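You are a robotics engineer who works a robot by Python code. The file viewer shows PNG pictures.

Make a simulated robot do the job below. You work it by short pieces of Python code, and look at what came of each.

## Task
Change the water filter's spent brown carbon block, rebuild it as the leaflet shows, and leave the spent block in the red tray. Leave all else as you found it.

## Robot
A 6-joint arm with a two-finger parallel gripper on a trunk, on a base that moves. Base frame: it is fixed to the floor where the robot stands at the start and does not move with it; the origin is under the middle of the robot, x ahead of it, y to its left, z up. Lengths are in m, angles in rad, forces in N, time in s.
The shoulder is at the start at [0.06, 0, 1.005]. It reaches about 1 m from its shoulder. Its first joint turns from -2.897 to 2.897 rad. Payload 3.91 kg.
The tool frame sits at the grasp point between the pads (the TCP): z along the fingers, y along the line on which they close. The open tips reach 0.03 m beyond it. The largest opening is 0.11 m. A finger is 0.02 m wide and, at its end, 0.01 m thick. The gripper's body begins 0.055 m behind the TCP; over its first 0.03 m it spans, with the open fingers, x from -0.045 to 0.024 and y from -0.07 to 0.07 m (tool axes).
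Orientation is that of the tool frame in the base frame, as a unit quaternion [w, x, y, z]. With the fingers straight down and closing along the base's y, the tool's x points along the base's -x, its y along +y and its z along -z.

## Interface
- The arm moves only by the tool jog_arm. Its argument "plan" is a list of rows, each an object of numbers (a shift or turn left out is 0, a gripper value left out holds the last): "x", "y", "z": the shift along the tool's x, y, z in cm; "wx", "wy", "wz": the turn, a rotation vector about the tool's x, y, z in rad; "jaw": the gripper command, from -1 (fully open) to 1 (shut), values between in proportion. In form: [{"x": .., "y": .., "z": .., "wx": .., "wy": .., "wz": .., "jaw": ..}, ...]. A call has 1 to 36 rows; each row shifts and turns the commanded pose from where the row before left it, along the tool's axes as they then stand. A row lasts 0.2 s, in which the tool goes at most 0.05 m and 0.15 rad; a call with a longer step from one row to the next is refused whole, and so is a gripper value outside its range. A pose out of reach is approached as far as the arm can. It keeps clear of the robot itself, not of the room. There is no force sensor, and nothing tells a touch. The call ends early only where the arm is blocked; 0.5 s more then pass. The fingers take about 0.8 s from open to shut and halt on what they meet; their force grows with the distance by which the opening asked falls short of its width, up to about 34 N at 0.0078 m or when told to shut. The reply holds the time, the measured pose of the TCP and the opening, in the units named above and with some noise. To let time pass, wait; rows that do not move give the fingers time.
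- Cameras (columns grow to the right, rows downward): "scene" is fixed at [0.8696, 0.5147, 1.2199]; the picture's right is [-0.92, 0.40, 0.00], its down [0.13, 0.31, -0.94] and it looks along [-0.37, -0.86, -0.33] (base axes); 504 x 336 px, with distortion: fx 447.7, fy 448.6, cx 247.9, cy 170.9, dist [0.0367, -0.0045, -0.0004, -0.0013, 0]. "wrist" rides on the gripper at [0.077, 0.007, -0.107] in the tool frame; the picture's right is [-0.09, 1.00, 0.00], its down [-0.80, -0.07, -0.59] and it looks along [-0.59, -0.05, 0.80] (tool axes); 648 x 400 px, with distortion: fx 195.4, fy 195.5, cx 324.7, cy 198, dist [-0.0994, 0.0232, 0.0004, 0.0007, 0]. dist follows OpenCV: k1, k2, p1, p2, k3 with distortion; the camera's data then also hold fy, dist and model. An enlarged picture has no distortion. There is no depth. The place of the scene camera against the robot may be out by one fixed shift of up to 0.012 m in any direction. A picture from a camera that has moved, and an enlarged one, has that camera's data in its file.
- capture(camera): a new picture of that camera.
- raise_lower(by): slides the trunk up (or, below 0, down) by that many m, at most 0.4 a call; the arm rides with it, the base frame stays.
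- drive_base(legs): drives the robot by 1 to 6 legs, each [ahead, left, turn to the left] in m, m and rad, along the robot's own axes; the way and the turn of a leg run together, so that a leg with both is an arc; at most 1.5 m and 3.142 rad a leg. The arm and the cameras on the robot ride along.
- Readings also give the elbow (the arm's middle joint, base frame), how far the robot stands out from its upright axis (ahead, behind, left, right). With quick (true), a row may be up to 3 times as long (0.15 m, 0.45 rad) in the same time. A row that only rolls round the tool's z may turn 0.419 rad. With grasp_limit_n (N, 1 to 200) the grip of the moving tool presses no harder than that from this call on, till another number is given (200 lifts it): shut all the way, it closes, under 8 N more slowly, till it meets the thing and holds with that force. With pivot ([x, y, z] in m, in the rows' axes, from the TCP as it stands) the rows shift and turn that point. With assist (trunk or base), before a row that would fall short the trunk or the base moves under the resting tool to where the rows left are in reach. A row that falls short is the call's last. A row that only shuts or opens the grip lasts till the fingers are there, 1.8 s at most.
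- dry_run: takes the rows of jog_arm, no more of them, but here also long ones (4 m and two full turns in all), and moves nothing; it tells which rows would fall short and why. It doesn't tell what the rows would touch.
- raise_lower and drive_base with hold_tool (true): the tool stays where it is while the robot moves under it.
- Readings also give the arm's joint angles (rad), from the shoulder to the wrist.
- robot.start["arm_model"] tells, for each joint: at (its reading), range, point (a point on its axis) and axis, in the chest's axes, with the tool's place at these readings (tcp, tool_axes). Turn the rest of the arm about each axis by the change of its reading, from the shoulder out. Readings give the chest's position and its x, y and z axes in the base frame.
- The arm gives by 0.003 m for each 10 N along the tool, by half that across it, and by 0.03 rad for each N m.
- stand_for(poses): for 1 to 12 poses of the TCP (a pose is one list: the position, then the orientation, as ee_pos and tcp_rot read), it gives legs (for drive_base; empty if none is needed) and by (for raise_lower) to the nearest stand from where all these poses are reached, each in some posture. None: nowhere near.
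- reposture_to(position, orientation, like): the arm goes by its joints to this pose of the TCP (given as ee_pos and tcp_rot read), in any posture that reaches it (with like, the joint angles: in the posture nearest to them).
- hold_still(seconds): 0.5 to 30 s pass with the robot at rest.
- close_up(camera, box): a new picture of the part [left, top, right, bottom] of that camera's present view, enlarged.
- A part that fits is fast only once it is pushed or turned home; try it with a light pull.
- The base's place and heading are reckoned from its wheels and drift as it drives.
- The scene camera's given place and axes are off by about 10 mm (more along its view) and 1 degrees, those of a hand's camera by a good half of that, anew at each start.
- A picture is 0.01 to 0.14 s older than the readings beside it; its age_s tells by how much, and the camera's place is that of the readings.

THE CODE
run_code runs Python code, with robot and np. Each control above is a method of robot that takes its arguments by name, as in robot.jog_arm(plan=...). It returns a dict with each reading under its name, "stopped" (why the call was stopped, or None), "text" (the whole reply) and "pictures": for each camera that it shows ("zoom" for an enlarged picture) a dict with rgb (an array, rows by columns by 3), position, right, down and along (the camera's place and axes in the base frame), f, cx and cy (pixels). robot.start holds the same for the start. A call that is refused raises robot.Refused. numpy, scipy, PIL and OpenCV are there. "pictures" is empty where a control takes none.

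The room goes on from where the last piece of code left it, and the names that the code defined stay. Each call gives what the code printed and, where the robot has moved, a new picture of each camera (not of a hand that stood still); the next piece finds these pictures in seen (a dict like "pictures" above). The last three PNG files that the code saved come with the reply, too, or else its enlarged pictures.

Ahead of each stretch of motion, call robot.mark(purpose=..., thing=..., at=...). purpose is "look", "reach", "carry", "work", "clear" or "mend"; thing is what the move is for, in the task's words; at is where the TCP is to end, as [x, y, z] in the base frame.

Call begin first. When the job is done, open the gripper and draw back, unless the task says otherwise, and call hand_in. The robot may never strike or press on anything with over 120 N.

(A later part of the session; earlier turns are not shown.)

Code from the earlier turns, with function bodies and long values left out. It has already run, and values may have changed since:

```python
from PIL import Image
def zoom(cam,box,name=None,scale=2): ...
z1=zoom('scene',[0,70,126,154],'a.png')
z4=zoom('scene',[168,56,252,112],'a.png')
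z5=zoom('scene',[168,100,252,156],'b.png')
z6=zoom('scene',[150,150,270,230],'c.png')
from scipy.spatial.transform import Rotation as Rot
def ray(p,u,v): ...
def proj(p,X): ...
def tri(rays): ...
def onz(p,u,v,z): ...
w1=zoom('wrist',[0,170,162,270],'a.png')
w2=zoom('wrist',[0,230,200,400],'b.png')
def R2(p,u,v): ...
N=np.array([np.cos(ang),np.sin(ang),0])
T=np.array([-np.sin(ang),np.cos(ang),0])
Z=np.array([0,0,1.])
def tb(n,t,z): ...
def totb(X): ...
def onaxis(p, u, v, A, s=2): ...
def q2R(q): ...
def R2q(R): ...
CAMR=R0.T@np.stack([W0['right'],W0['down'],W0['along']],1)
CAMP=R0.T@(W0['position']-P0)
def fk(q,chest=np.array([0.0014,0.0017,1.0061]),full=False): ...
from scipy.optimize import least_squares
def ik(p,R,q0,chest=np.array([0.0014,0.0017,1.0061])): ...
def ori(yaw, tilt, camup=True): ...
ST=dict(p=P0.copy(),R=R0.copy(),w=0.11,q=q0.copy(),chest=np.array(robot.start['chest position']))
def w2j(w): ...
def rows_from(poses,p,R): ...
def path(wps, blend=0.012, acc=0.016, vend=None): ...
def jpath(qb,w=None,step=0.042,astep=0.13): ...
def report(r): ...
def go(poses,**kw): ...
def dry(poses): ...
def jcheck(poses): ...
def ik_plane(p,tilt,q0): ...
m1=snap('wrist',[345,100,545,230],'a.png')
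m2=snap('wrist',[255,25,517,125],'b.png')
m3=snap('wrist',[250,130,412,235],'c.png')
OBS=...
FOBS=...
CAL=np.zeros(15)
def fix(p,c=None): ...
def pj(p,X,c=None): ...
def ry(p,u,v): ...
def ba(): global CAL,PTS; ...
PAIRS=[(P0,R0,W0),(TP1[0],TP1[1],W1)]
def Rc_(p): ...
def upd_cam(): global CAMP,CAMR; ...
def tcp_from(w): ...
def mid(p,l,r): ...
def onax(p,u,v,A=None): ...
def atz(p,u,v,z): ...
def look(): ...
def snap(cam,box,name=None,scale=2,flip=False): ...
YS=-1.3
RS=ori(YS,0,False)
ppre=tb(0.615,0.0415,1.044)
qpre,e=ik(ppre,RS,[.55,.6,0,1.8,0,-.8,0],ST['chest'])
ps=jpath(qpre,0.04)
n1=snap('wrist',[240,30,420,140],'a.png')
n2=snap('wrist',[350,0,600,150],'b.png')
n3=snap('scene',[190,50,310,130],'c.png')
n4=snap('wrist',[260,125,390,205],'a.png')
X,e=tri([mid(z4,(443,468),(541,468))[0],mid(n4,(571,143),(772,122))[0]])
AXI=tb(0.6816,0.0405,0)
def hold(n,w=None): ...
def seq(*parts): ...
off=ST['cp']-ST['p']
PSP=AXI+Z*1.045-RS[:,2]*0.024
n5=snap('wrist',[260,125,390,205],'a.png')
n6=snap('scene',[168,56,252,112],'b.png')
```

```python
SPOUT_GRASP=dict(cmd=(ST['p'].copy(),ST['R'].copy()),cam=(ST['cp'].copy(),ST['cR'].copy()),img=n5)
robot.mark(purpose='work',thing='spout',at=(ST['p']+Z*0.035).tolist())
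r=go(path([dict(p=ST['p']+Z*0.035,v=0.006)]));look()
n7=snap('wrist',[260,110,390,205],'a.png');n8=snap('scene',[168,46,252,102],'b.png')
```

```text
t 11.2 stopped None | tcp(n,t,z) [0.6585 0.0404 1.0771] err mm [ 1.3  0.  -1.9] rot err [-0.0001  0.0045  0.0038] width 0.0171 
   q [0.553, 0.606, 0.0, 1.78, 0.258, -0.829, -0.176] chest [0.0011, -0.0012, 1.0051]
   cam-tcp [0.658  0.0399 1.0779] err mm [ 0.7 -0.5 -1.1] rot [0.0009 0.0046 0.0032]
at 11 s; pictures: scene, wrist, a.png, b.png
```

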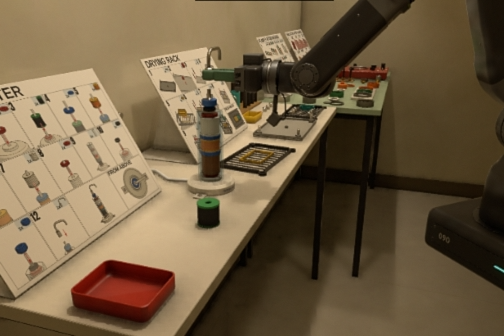

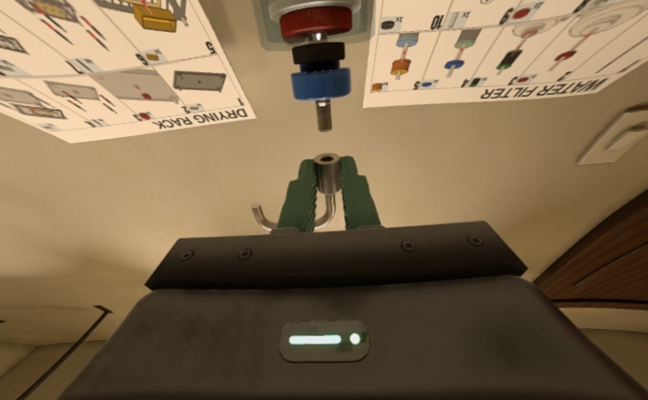

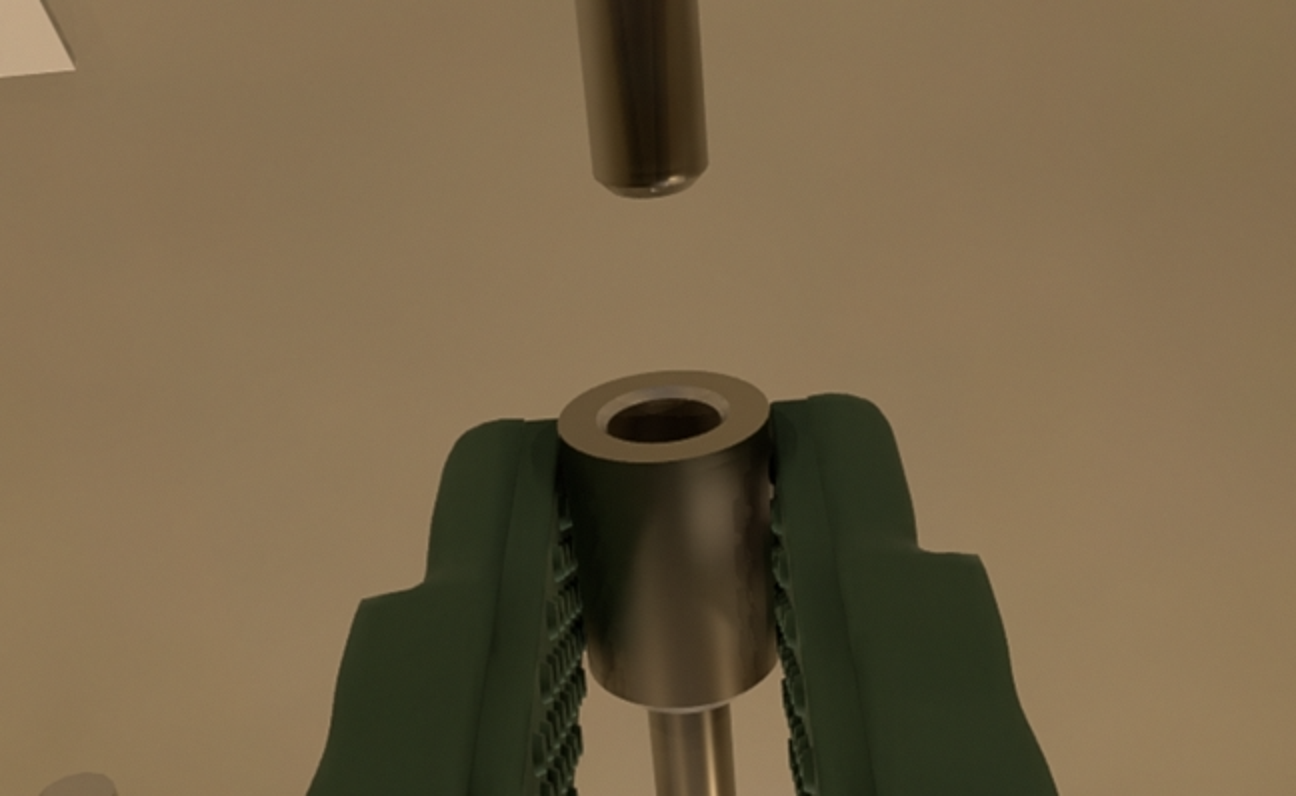

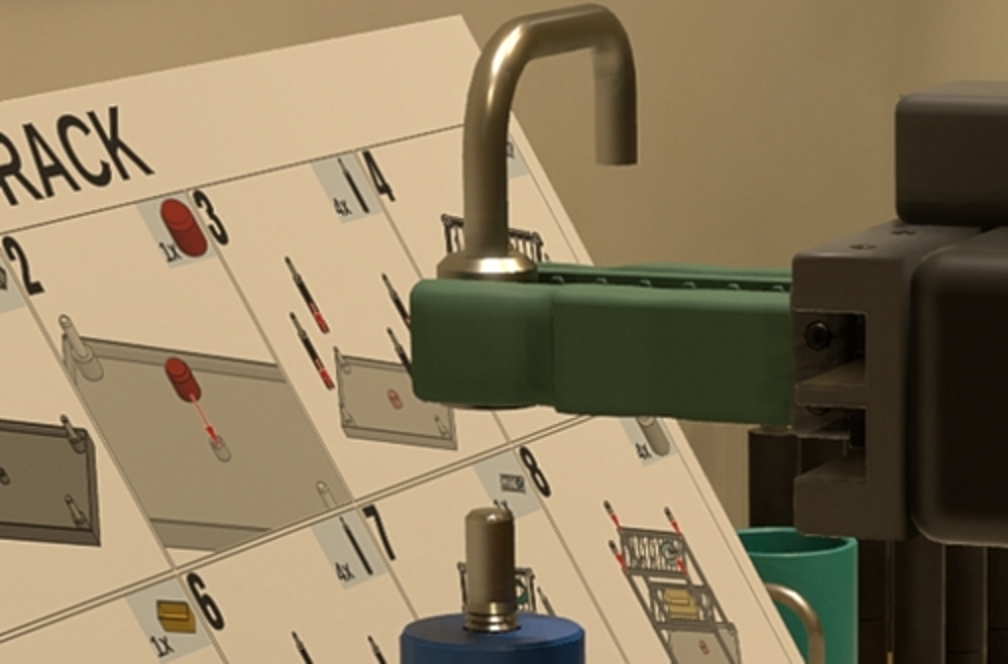

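```python
SPOUT_HOVER=dict(cam=(ST['cp'].copy(),ST['cR'].copy()),img=n7)
def circ(C,r,n=360):
    a=np.linspace(0,2*np.pi,n);return np.array(C)+r*np.stack([np.cos(a),np.sin(a),0*a],1)
def zfit(p,uv,A,r,z0,front=True):
    # height of the circle (axis A, radius r) whose near (or far) side passes through the pixel
    o,d=ry(p,*uv);a=d[:2]@d[:2];w=o[:2]-A[:2];b=2*w@d[:2];c=w@w-r*r;D=np.sqrt(max(b*b-4*a*c,0))
    k=(-b-D)/(2*a) if front else (-b+D)/(2*a);return (o+k*d)[2]
G=PTS['green']
print('green R',[mid(z6,(391,438),(584,438))[1]*np.linalg.norm(G-fix(z6)['position'])/2])
print('green bottom',zfit(z6,(492,651),G,0.0222,0),zfit(m2,(1080,138),G,0.0222,0),zfit(w1,(935,338),G,0.0222,0))
print('green top',zfit(z6,(488,394),G,0.0215,0,False),zfit(z6,(488,474),G,0.0218,0))
print('base bottom',zfit(z6,(520,383),AXI,0.055,0),zfit(m2,(330,254),AXI,0.055,0))
print('rod top',totb(onax(n8,490,513)),totb(onax(n8,490,606)),totb(tri([ry(n8,490,513),ry(n7,651,186)])[0]))
for nm,p,uv,r_ in [('nut top',z4,(493,533),.0165),('nut bot',z4,(493,598),.0168),('washer top',z4,(495,620),.0139),('washer bot',z4,(495,660),.0139),('washer bot',z5,(495,136),.0139),('red top',z5,(498,179),.018),('red bot',z5,(498,210),.018),('pleat bot',z5,(503,429),.0222),('blue bot',z5,(505,474),.0233),('or bot',z5,(507,615),.0222),('blue2 bot',z5,(508,660),.0233),('blue2 bot',z6,(507,48),.0233),('brown bot',z6,(510,204),.0222),('red0 bot',z6,(511,227),.018),('hous bot',z6,(512,268),.029)]:
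    print(nm,round(zfit(p,uv,AXI,r_,0),4))
```

```text
green R [np.float64(0.021982821208180705)]
green bottom 0.8200035252967902 0.8209125118076872 0.8201299311986956
green top 0.8647347724698164 0.8638591624660104
base bottom 0.820347876304059 0.8204803478362115
rod top [0.6815084  0.04046289 1.04605758] [0.68197179 0.04065084 1.02918429] [0.68156873 0.04013616 1.04616372]
nut top 1.0241
nut bot 1.0124
washer top 1.0077
washer bot 1.0004
washer bot 1.0011
red top 0.994
red bot 0.9883
pleat bot 0.9482
blue bot 0.9399
or bot 0.9124
blue2 bot 0.9039
blue2 bot 0.9038
brown bot 0.8591
red0 bot 0.8508
hous bot 0.8431
at 11 s; pictures: none, as the robot has not moved
```

```python
ZT=0.8203
RSP=ori(5,90,False);PSPK=tb(0.685,0.375,ZT+0.009+0.0233)
qb,e=ik(PSPK+Z*0.05,RSP,[.2,1.1,0,.8,0,1.2,0.4],ST['chest']);print(qb,e)
ps=jpath(qb);
for p,R,w in ps:print(totb(p).round(3),totb(R[:,2]).round(2),'end',totb(p+R@np.array([-0.025,-0.062,0.024])).round(3),'cam',totb(p+R@CAMP).round(3))
print(len(ps),robot.dry_run(plan=rows_from(ps,ST['p'],ST['R']))['text'])
```

```text
[ 0.14462983  1.16016782  0.          0.59620899 -0.00085037  1.38578623  0.4885367 ] 3.992771673466729e-08
[0.66  0.044 1.077] [ 1.   -0.02 -0.01] end [ 0.684 -0.019  1.101] cam [0.552 0.052 1.001]
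[0.669 0.053 1.07 ] [ 1.    0.01 -0.05] end [ 0.695 -0.009  1.093] cam [0.558 0.06  0.999]
[0.683 0.07  1.06 ] [ 0.99  0.04 -0.1 ] end [0.712 0.008 1.08 ] cam [0.568 0.075 0.994]
[0.7   0.093 1.045] [ 0.98  0.09 -0.18] end [0.733 0.032 1.061] cam [0.58  0.094 0.989]
[0.718 0.123 1.026] [ 0.95  0.15 -0.28] end [0.755 0.064 1.037] cam [0.593 0.119 0.984]
[0.732 0.154 1.007] [ 0.9   0.2  -0.38] end [0.774 0.097 1.012] cam [0.604 0.145 0.979]
[0.742 0.185 0.989] [ 0.84  0.24 -0.48] end [0.786 0.129 0.988] cam [0.612 0.17  0.976]
[0.749 0.213 0.972] [ 0.77  0.27 -0.57] end [0.794 0.159 0.966] cam [0.618 0.194 0.974]
[0.751 0.241 0.957] [ 0.69  0.29 -0.66] end [0.797 0.188 0.945] cam [0.622 0.217 0.973]
[0.75  0.266 0.943] [ 0.61  0.29 -0.74] end [0.796 0.214 0.927] cam [0.625 0.24  0.974]
[0.746 0.288 0.93 ] [ 0.52  0.28 -0.81] end [0.791 0.237 0.911] cam [0.625 0.262 0.976]
[0.74  0.309 0.92 ] [ 0.42  0.26 -0.87] end [0.783 0.257 0.898] cam [0.625 0.283 0.98 ]
[0.731 0.327 0.912] [ 0.33  0.22 -0.92] end [0.772 0.274 0.888] cam [0.623 0.303 0.985]
[0.72  0.343 0.906] [ 0.23  0.17 -0.96] end [0.758 0.289 0.881] cam [0.62  0.323 0.99 ]
[0.709 0.356 0.903] [ 0.15  0.12 -0.98] end [0.744 0.3   0.877] cam [0.617 0.342 0.997]
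[0.699 0.365 0.902] [ 0.08  0.07 -0.99] end [0.732 0.307 0.876] cam [0.613 0.356 1.002]
[0.691 0.371 0.902] [ 0.04  0.03 -1.  ] end [0.723 0.312 0.877] cam [0.61  0.367 1.006]
[0.687 0.374 0.902] [ 0.01  0.01 -1.  ] end [0.717 0.315 0.878] cam [0.608 0.373 1.009]
[0.685 0.375 0.903] [ 0.  0. -1.] end [0.715 0.315 0.879] cam [0.608 0.375 1.01 ]
19 every row is in reach
at 11 s; pictures: scene, wrist
```

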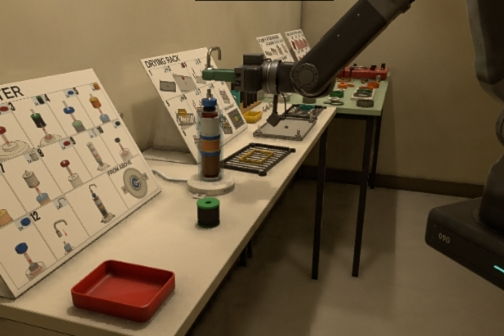

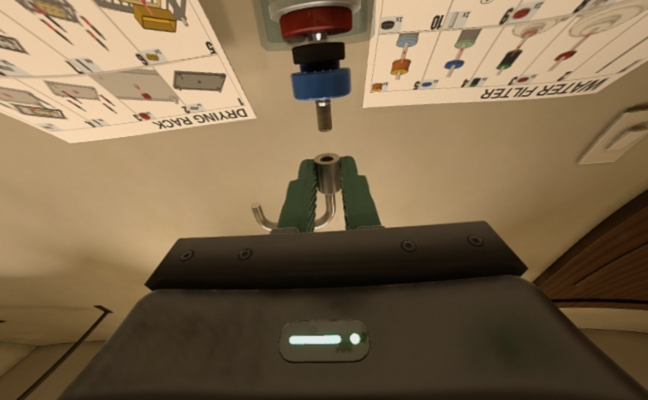

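```python
def box(x0,x1,y0,y1,z0,z1,d=0.005):
    g=np.meshgrid(*[np.linspace(a,b,max(2,int((b-a)/d)+1)) for a,b in((x0,x1),(y0,y1),(z0,z1))]);P=np.stack([a.ravel() for a in g],1)
    m=(np.isclose(P[:,0],x0)|np.isclose(P[:,0],x1)|np.isclose(P[:,1],y0)|np.isclose(P[:,1],y1)|np.isclose(P[:,2],z0)|np.isclose(P[:,2],z1));return P[m]
BODY=np.r_[box(-.025,.025,-.07,.07,-.11,-.055),box(-.046,-.024,-.025,.025,-.098,-.058),box(.025,.095,-.02,.035,-.135,-.09),box(-.045,.045,-.045,.045,-.25,-.11,0.01)]
def fingers(w):
    F=np.r_[box(-.01,.01,w/2,w/2+.01,.005,.03,.004),box(-.011,.011,w/2,w/2+.016,-.055,.005,.004)];return np.r_[F,F*[1,-1,1]]
# upright cylinders: n,t,r,ztop
OB=dict(rod=(0.6816,0.0405,0.005,1.046),stack=(0.6816,0.0405,0.029,1.025),base=(0.6816,0.0405,0.055,0.843),green=(0.6185,0.2167,0.0222,0.865))
def clear(poses,held=None,skip=(),fskip=()):
    best={};w=ST['w'] if ST['w']>0 else ST['mw'];prev=(ST['p'],ST['R'])
    for i,(p,R,ww) in enumerate(poses):
        if ww is not None and ww>0:w=ww
        for u in (0.33,0.66,1):
            pp=prev[0]+(p-prev[0])*u;RR=prev[1]@Rot.from_rotvec(Rot.from_matrix(prev[1].T@R).as_rotvec()*u).as_matrix()
            for gname,G_ in (('body',BODY),('fing',fingers(w)),('held',held)):
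                if G_ is None:continue
                X=(pp+G_@RR.T)@np.stack([N,T,Z],1);D={}
                for k,(n,t,r_,zt) in OB.items():
                    if k in skip or (gname!='body' and k in fskip):continue
                    a=np.hypot(X[:,0]-n,X[:,1]-t)-r_;b=X[:,2]-zt
                    D[k]=np.where((a<0)&(b<0),np.maximum(a,b),np.hypot(np.maximum(a,0),np.maximum(b,0))).min()
                D['table']=np.hypot(np.maximum(0.53-X[:,0],0),np.maximum(X[:,2]-ZT,0)).min() if not ((X[:,0]>0.53)&(X[:,2]<ZT)).any() else (X[X[:,0]>0.53,2]-ZT).min()
                D['leaf']=(((0.776+0.022*(X[:,1]-0.1)+0.56*(X[:,2]-0.825))-X[:,0])*0.87).min()
                a=np.maximum(np.abs(X[:,0]-0.648)-0.066,np.abs(X[:,1]-0.476)-0.05);D['tray']=np.maximum(a,X[:,2]-0.846).min()
                for k,v in D.items():
                    kk=gname+'-'+k
                    if kk not in best or v<best[kk][0]:best[kk]=(round(float(v),4),i)
        prev=(p,R)
    print('rows',len(poses),{k:v for k,v in best.items() if v[0]<0.03})
def plane_pose(p,tilt,j5,j7,q0):
    def f(x):
        q=np.array([x[0],x[1],0,x[2],j5,x[3],j7]);pp,RR=fk(q,ST['chest']);hz=np.array([np.cos(-x[0]),np.sin(-x[0]),0])
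        return np.r_[pp-p,0.3*(np.arctan2(-RR[2,2],RR[:,2]@hz)-np.radians(tilt))]
    x=least_squares(f,np.array(q0)[[0,1,3,5]]).x;q=np.array([x[0],x[1],0,x[2],j5,x[3],j7]);return Rot.from_matrix(fk(q,ST['chest'])[1]).as_matrix(),q
def plane_wps(keys,n=6):
    # keys: (p,tilt,j5,j7)
    out=[];q=ST['q']
    for a,b in zip(keys,keys[1:]):
        for u in np.linspace(0,1,n+1)[1:]:
            k=[np.array(x)+(np.array(y)-np.array(x))*u for x,y in zip(a,b)];R,q=plane_pose(k[0],float(k[1]),float(k[2]),float(k[3]),q);out.append(dict(p=k[0],R=R))
    return out
SPH=np.r_[box(-.065,-.055,-.066,.004,.019,.028),box(-.065,-.022,-.067,-.058,.019,.028),box(-.065,.012,-.009,.009,.0145,.0323)]
keys=[(ST['p'],0,0.258,-0.176),(tb(0.65,0.15,1.075),5,0,0.0),(tb(0.67,0.29,1.01),50,0,0.25),(tb(0.685,0.375,0.92),90,0,0.4885)]
wps=plane_wps(keys);wps[-1]['R']=RSP;wps.append(dict(p=PSPK+Z*0.02,R=RSP,v=0.025))
ps=path(wps);clear(ps,SPH);qs=jcheck(ps);print(robot.dry_run(plan=rows_from(ps,ST['p'],ST['R']))['text'])
```

```text
rows 19 {'fing-rod': (0.0219, 1), 'fing-table': (0.0223, 18), 'fing-tray': (0.0256, 18), 'held-rod': (0.0204, 0), 'held-table': (0.02, 18)}
rows 19 min [ 0.14  0.57  0.    0.6  -0.01 -0.83 -0.16] max [0.54 1.19 0.   1.81 0.24 1.39 0.49] step [0.04 0.1  0.   0.15 0.11 0.19 0.15]
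every row is in reach
at 11 s; pictures: scene, wrist
```

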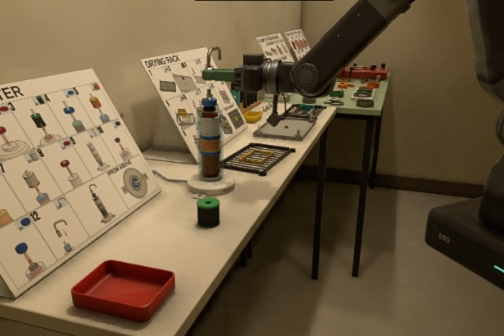

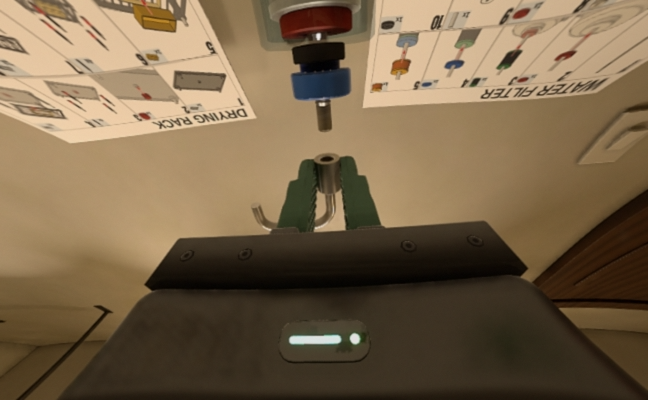

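```python
SPOUT_OUT=[(ST['p'].copy(),ST['R'].copy(),None)]+ps
robot.mark(purpose='carry',thing='spout',at=PSPK.tolist())
r=go(ps);W3=look()
k1=snap('wrist',[130,40,520,250],'a.png');k2=snap('scene',[60,190,240,310],'b.png')
```

```text
t 15.6 stopped None | tcp(n,t,z) [0.6863 0.3739 0.8724] err mm [ 1.3 -1.1 -0.2] rot err [ 0.0055  0.0024 -0.0035] width 0.0171 
   q [0.15, 1.185, 0.0, 0.625, 0.003, 1.33, 0.487] chest [0.0026, -0.0003, 1.0058]
   cam-tcp [0.6851 0.375  0.872 ] err mm [ 0.1  0.  -0.6] rot [ 0.0034  0.0018 -0.0038]
at 16 s; pictures: scene, wrist, a.png, b.png
```

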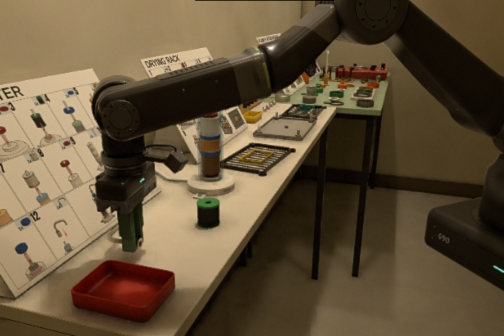

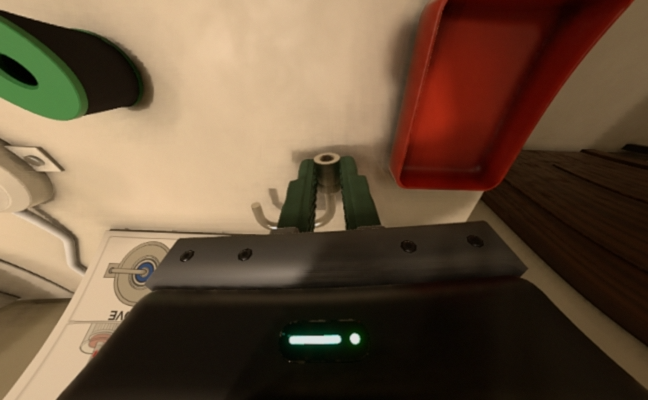

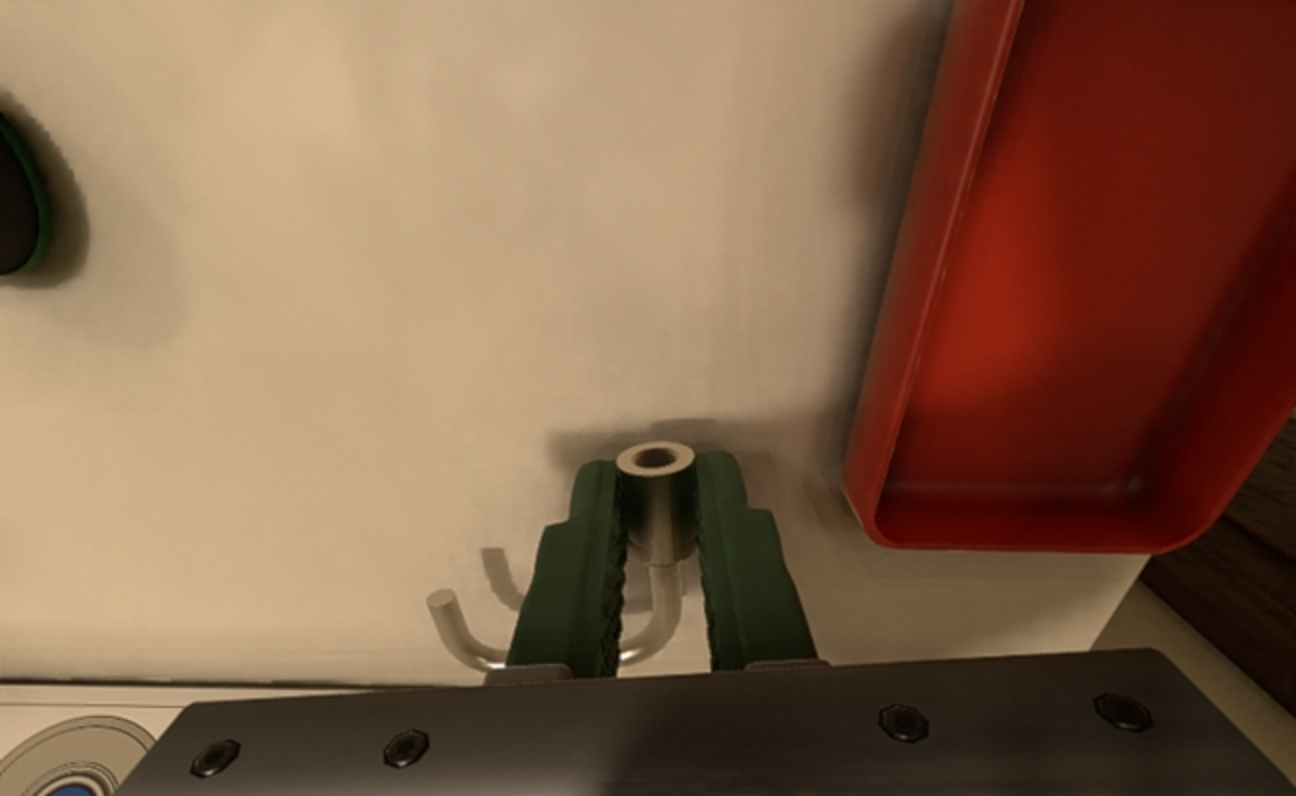

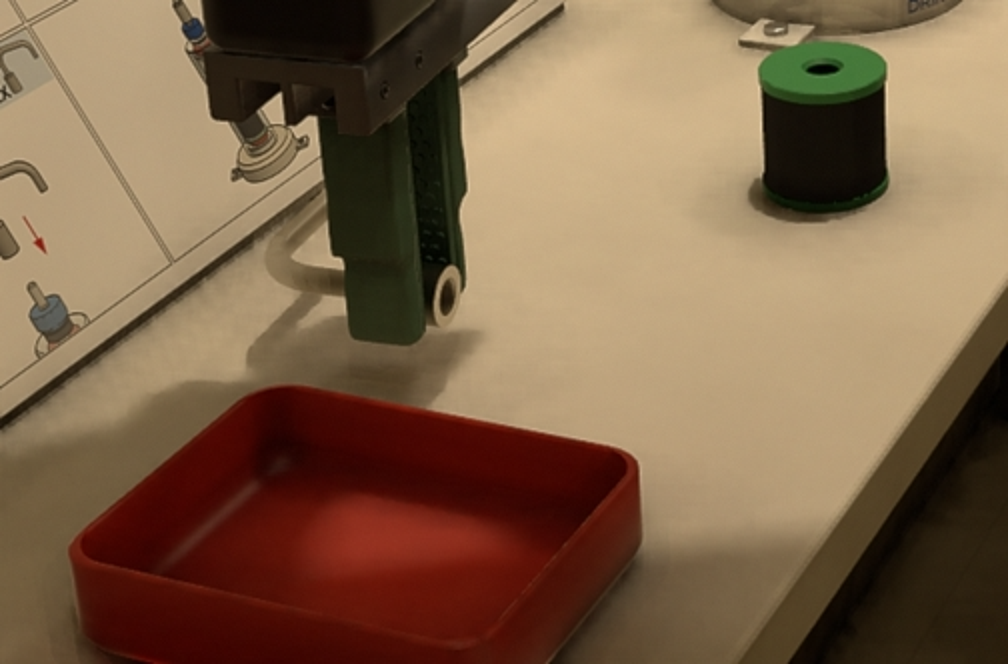

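```python
k3=snap('wrist',[0,20,160,260],'a.png');k4=snap('wrist',[0,140,190,260],'b.png')
X,e=tri([ry(k1,655,459),ry(k2,447,296)]);print(totb(X),e,ST['cR'].T@(X-ST['cp']))
for nm in('green','screwL','lc','fc'):print(nm,pj(k3,PTS[nm]),pj(k4,PTS[nm]))
```

```text
[0.67310355 0.37417943 0.85043347] [np.float64(0.0010713548342515756), np.float64(0.001071354834251262)] [0.01203136 0.00007803 0.02153986]
green [[100.64745705 202.52815486]] [[ 125.418504  -391.9201392]]
screwL [[143.61455348 476.83854075]] [[211.51612636 157.7439985 ]]
lc [[377.93902184 703.49289227]] [[681.05633871 611.91480314]]
fc [[391.3400676  722.90679894]] [[707.90940241 650.81645914]]
at 16 s; pictures: a.png, b.png
```

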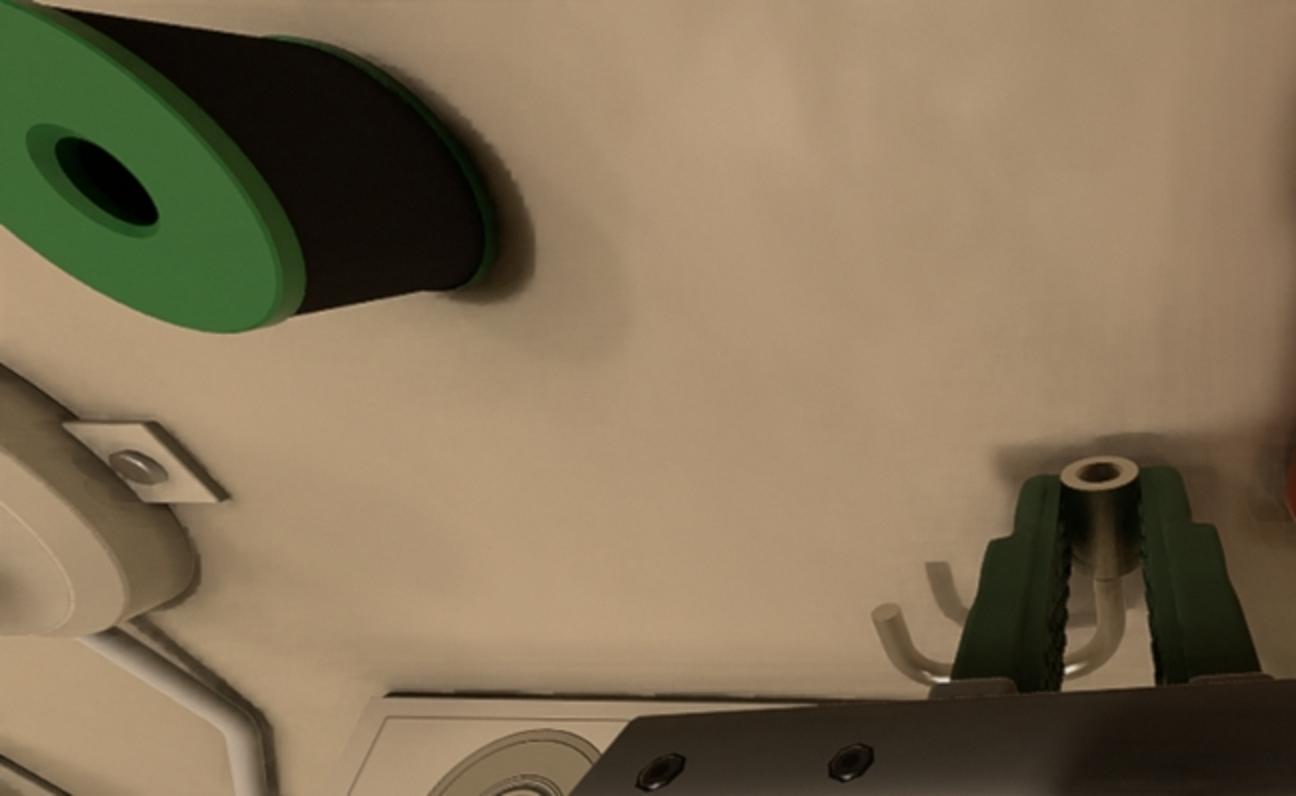

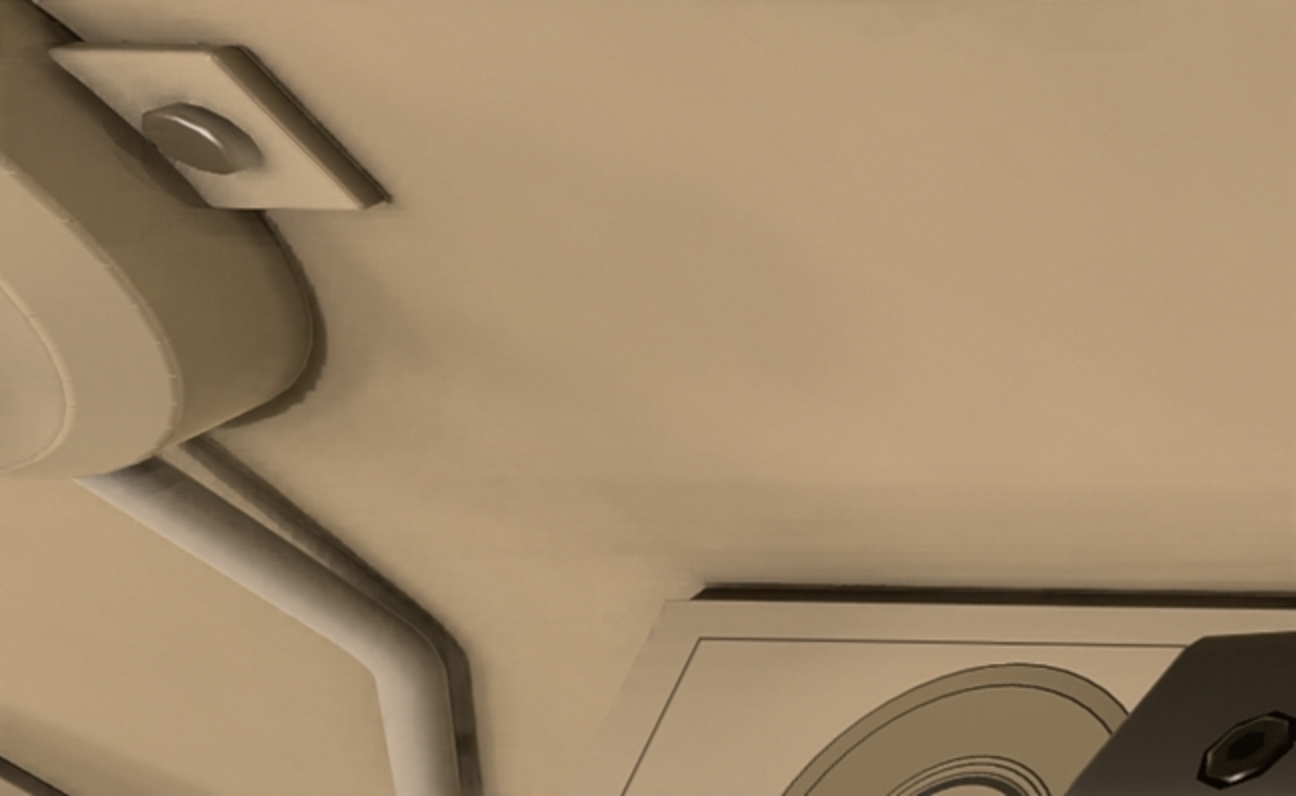

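```python
OBS['green'].append((k3,94,181));OBS['screwL'].append((k4,200,138));OBS['lc'].append((k4,666,600));OBS['fc'].append((k4,699,638))
n6['tp'],n6['tR']=SPOUT_GRASP['cam']
HOBS={'hole':[(n7,664,416),(k1,655,459),(k2,447,296),(n6,492,468)],'end':[(n6,616,222),(n8,617,161),(k1,441,597)]}
OBS['rodtop']=[(n8,490,513),(n7,651,186)]
def ba():
    global CAL,PTS,HP
    names=list(OBS);X0=np.array([tri([ry(*o) for o in OBS[n]])[0] for n in names]+[[0,0,0.02] for n in HOBS]);hn=list(HOBS)
    def f(x):
        c=x[:15];X=x[15:].reshape(-1,3);res=[]
        for n,Xi in zip(names,X):
            for p,u,v in OBS[n]:res+=list((pj(p,Xi,c)[0]-[u,v])/2)
        for n,Xi in zip(hn,X[len(names):]):
            for p,u,v in HOBS[n]:res+=list((pj(p,p['tp']+p['tR']@Xi,c)[0]-[u,v])/2)
        for p,u,v,sx,sy,w in FOBS:
            Xi=p['tp']+p['tR']@np.array([sx*(0.01+c[12]),sy*(w/2+c[13]),0.03+c[14]]);res+=list((pj(p,Xi,c)[0]-[u,v])/2)
        res+=list(c/np.array([.005,.005,.007,.01,.01,.01,.01,.01,.015,.017,.017,.017,.0005,.0005,.0005]))
        return np.array(res)
    s=least_squares(f,np.r_[CAL,X0.ravel()],x_scale=0.001,loss='soft_l1');CAL=s.x[:15];X=s.x[15:].reshape(-1,3);PTS=dict(zip(names,X));HP=dict(zip(hn,X[len(names):]))
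    print('cal',CAL.round(4));r=f(s.x)*2;i=0
    for n in names:
        k=len(OBS[n]);print(n,totb(PTS[n]).round(4),r[i:i+2*k].round(0));i+=2*k
    for n in hn:
        k=len(HOBS[n]);print(n,HP[n].round(4),r[i:i+2*k].round(0));i+=2*k
    print(r[i:-15].round(0))
    print('sd',np.sqrt(np.diag(np.linalg.inv(s.jac.T@s.jac)))[:15].round(4))
CAL_OLD=CAL.copy();ba()
G=PTS['green'];print('green bottom',zfit(z6,(492,651),G,0.0222,0),zfit(m2,(1080,138),G,0.0222,0),zfit(w1,(935,338),G,0.0222,0),zfit(k3,(498,235),G,0.0222,0))
for p,R,w in PAIRS: print((Rc_(w)@CAMR.T).T@(w['position']-p),Rot.from_matrix(R.T@Rc_(w)@CAMR.T).as_rotvec().round(4))
```

```text
cal [-0.0013  0.0027  0.007  -0.0022 -0.0052 -0.003  -0.0022  0.0049  0.0229 -0.0034  0.0214 -0.0021 -0.0005  0.001  -0.0007]
green [0.6159 0.2165 0.8649] [ 4. -1. -1.  0.  1. -1.  0.  2.]
screwL [0.6812 0.105  0.8254] [ 1.  1. -0.  0.  0.  0.  0.  0.]
lc [0.7742 0.1005 0.825 ] [ 1. -0. -3. -1. -0.  1.  1.  1.  2. -1.]
fc [0.7778 0.1099 0.8312] [-1.  0. -0. -1. -0.  0.  0.  1.  0.  1.  1.  0.  0. -0.]
fabl [0.7813 0.2298 0.831 ] [ 0.  1.  4. -2. -1.  1.  1. -1.]
fatr [0.8215 0.1093 0.9063] [-0. -1.  1.  0. -1. -1. -0. -0.]
fatl [0.823  0.2294 0.9059] [-2. -0.  1. -1. -1.  1.]
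c910 [0.8676 0.1888 0.9831] [-3. -0. -1. -2. -1. -0.  3. -3.]
b12 [0.7845 0.3507 0.8304] [ 0. -1. -0. -1. -0. -0.]
b11 [0.7866 0.4316 0.8303] [ 0. -1. -0. -1.]
c67 [0.8298 0.4311 0.9064] [-0.  2. -1.  2.  1. -1.]
c5tr [0.909  0.1074 1.0578] [-2.  1. -2. -1. -0.  0.  3.  0.  2. -1.]
c510 [0.865  0.1087 0.9825] [-1. -1. -2.  0. -0. -0.  4.  0.  1.  0.]
c34 [0.8692 0.2693 0.9832] [-3.  0.  1.  0.  2.  0.  3.  0.]
rodtop [0.6805 0.0402 1.0462] [ 1. -3.  0. -1.]
hole [0.0121 0.     0.0224] [-1.  0.  1.  1. -1.  0. -1.  3.]
end [-0.0242 -0.0629  0.0221] [-0.  2. -0. -1. -0.  2.]
[ 1. -1. -0.  2. -1. -0. -1.  1. -1. -0.  0.  2. -1.  1.  1. -5.  1.  0. -1.  1. -1.  0.]
sd [0.0002 0.0003 0.0003 0.0013 0.0007 0.0006 0.0021 0.0015 0.0014 0.0017 0.0023 0.0016 0.0001 0.0001 0.0005]
green bottom 0.8200985038484351 0.8214467678541174 0.8205048929302365 0.8201315623406005
[ 0.07662611  0.00700766 -0.10634624] [-0.0006  0.0013 -0.0005]
[ 0.0770124   0.00546556 -0.10725426] [ 0.0002  0.0007 -0.0015]
[ 0.07690591  0.00701572 -0.10727978] [-0.003  -0.0005  0.0005]
[ 0.07786653  0.00557872 -0.1073561 ] [ 0.0011 -0.0014  0.0003]
[ 0.07610892  0.0059884  -0.10773978] [0.0001 0.0002 0.0009]
[ 0.07813636  0.00775962 -0.10665326] [ 0.0021 -0.0003  0.0003]
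at 16 s; pictures: none, as the robot has not moved
```

```python
AXI=tb(0.6806,0.0403,0)
for k in('rod','stack','base'):OB[k]=(0.6806,0.0403)+OB[k][2:]
OB['green']=(0.6159,0.2165,0.0222,0.865)
robot.mark(purpose='carry',thing='spout',at=PSPK.tolist())
r=go(seq(path([dict(p=PSPK,v=0.008)]),hold(1),hold(1,0.032)));look()
k5=snap('wrist',[240,130,400,240],'a.png');k6=snap('scene',[90,220,180,280],'b.png')
```

```text
t 17.0 stopped None | tcp(n,t,z) [0.6856 0.3733 0.852 ] err mm [ 0.6 -1.7 -0.6] rot err [-0.0063 -0.0005 -0.0054] width 0.0321 
   q [0.148, 1.21, 0.0, 0.635, -0.005, 1.299, 0.49] chest [0.0026, -0.0003, 1.0058]
   cam-tcp [0.6842 0.3725 0.8515] err mm [-0.8 -2.5 -1.1] rot [-0.0045 -0.001  -0.0047]
at 17 s; pictures: scene, wrist, a.png, b.png
```

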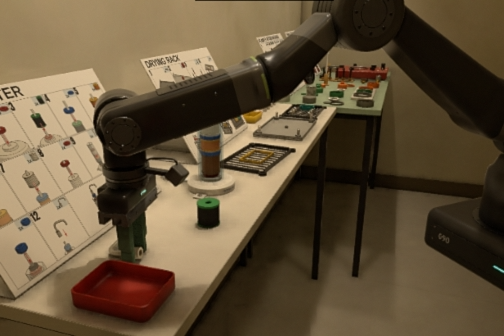

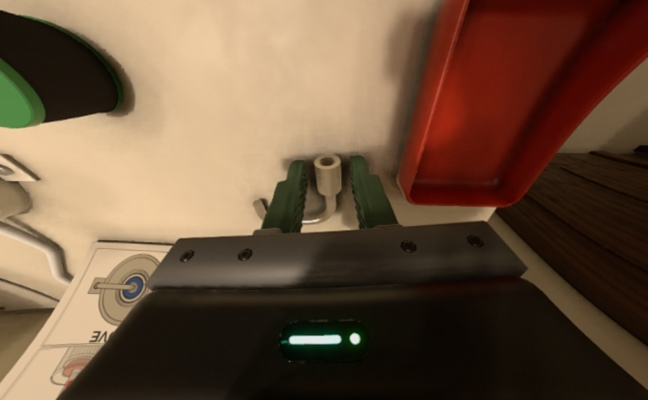

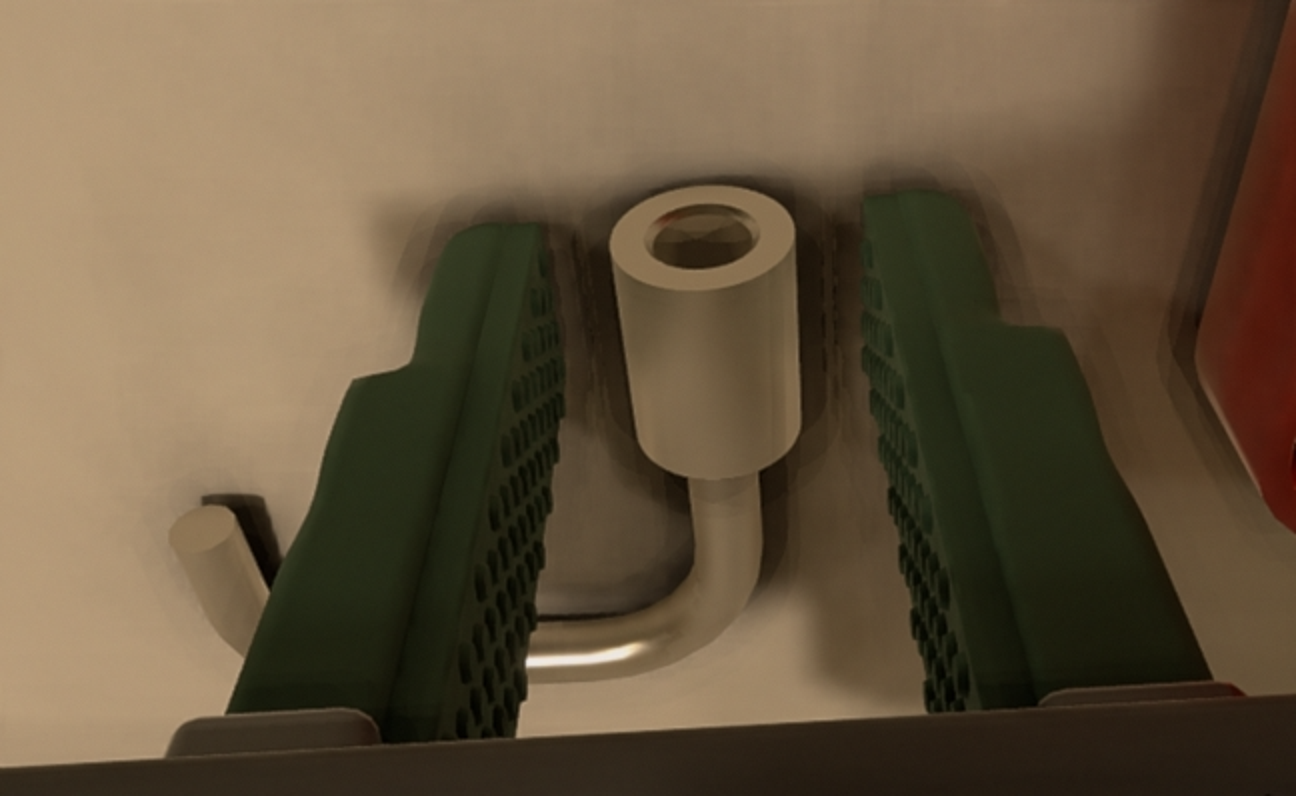

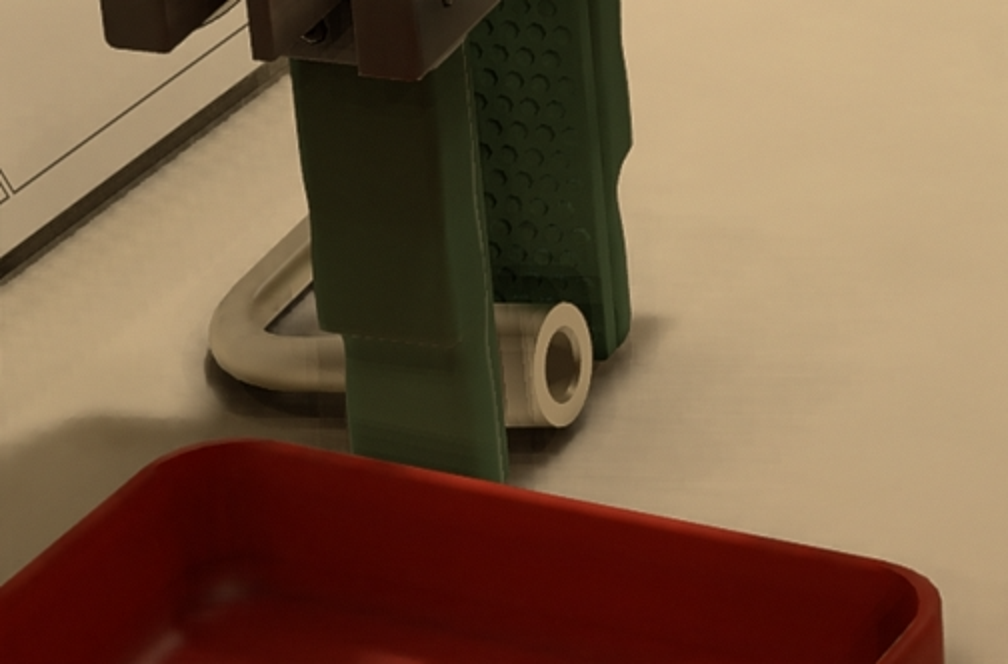

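```python
SPOUT_PARK=dict(cmd=(ST['p'].copy(),ST['R'].copy()),cam=(ST['cp'].copy(),ST['cR'].copy()))
OB['spout']=(0.71,0.35,0.055,0.839)
def top(yaw): return ori(yaw,90,False)
q_,e=ik(AXI+Z*1.09,top(0),[.6,.8,0,.7,0,1.5,0],ST['chest']);print(q_)
Y0=np.degrees(q_[6])   # joint 7 = Y0 - yaw
YN=Y0-np.degrees(2.85);print(Y0,YN)
def path_roll(wps,**k): return path(wps,**k)
p0=ST['p'].copy()
wps=[dict(p=p0+Z*0.04,v=0.03),dict(p=tb(0.68,0.30,1.02),R=top(5+(YN-5)*0.4),wv=0.14),dict(p=tb(0.68,0.14,1.10),R=top(5+(YN-5)*0.78),wv=0.14),dict(p=AXI+Z*1.095,R=top(YN),w=0.055,wv=0.14)]
ps=path(wps);clear(ps,skip=('spout',));qs=jcheck(ps)
robot.mark(purpose='reach',thing='blue nut',at=(AXI+Z*1.042).tolist())
r=go(ps);look()
k7=snap('wrist',[240,130,400,240],'a.png');k8=snap('scene',[168,66,252,122],'b.png')
```

```text
[ 0.61645439  0.78938827  0.          0.77966538 -0.00106311  1.57266676  0.10382094]
5.94850152368303 -157.34447008860158
rows 24 {'fing-rod': (0.0202, 21), 'fing-table': (0.0055, 0), 'fing-tray': (0.0182, 0)}
rows 24 min [ 0.15  0.79  0.    0.62 -0.    1.31  0.49] max [ 0.62  1.2   0.    0.77 -0.    1.61  2.85] step [0.03 0.03 0.   0.02 0.   0.04 0.13]
t 23.3 stopped None | tcp(n,t,z) [0.6823 0.0404 1.0954] err mm [1.7 0.1 0.4] rot err [ 0.0013  0.0055 -0.0004] width 0.0551 
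   q [0.618, 0.791, 0.0, 0.757, 0.002, 1.595, 2.85] chest [0.0025, -0.0009, 1.0059]
   cam-tcp [0.6813 0.0393 1.0948] err mm [ 0.7 -1.  -0.2] rot [-0.0007  0.0057 -0.001 ]
at 23 s; pictures: scene, wrist, a.png, b.png
```

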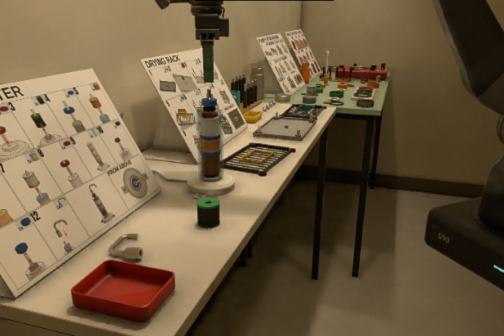

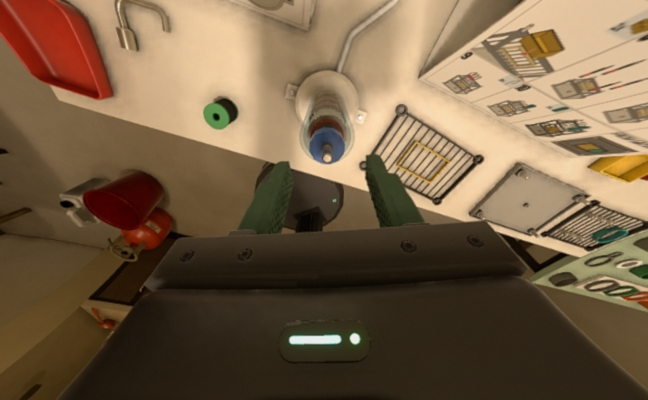

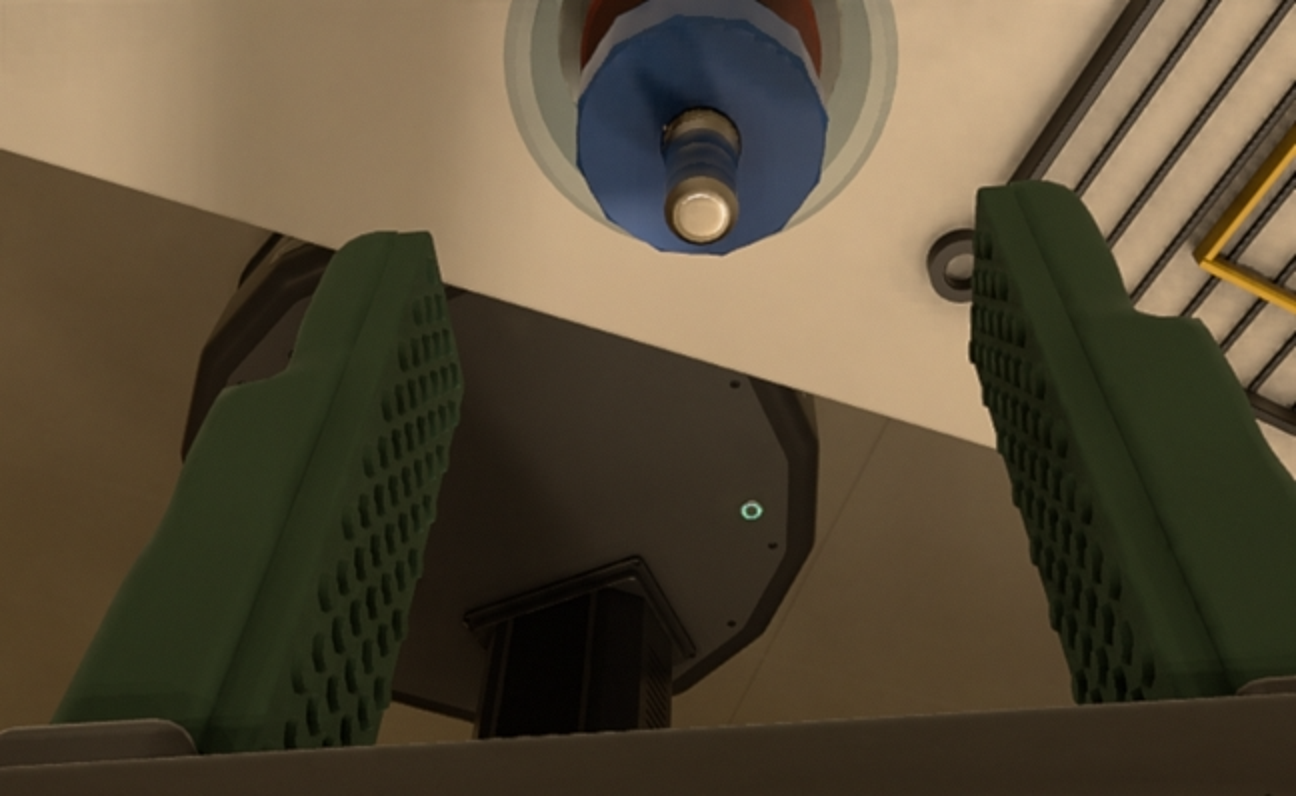

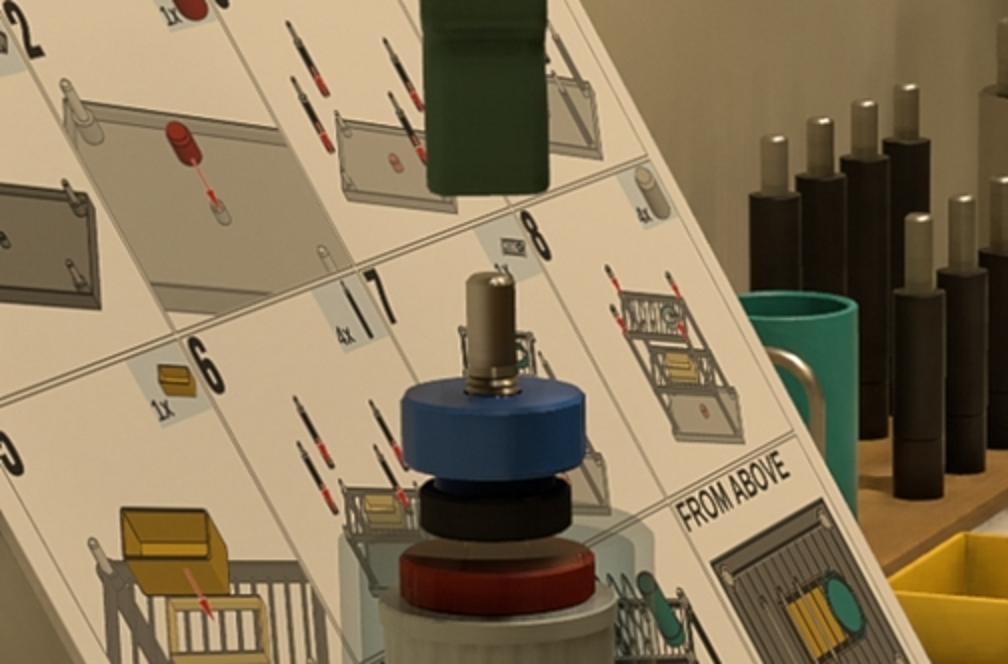

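```python
k9=snap('wrist',[190,20,390,140],'a.png')
for nm in('green','screwL','lc','fc'):print(nm,pj(k9,PTS[nm]))
print(pj(k7,PTS['rodtop']))
```

```text
green [[222.22787923 651.25145586]]
screwL [[677.00805434 514.64939851]]
lc [[769.57962269 116.57169803]]
fc [[732.98896011  78.08226393]]
[[697.92377453 217.81980865]]
at 23 s; pictures: a.png
```

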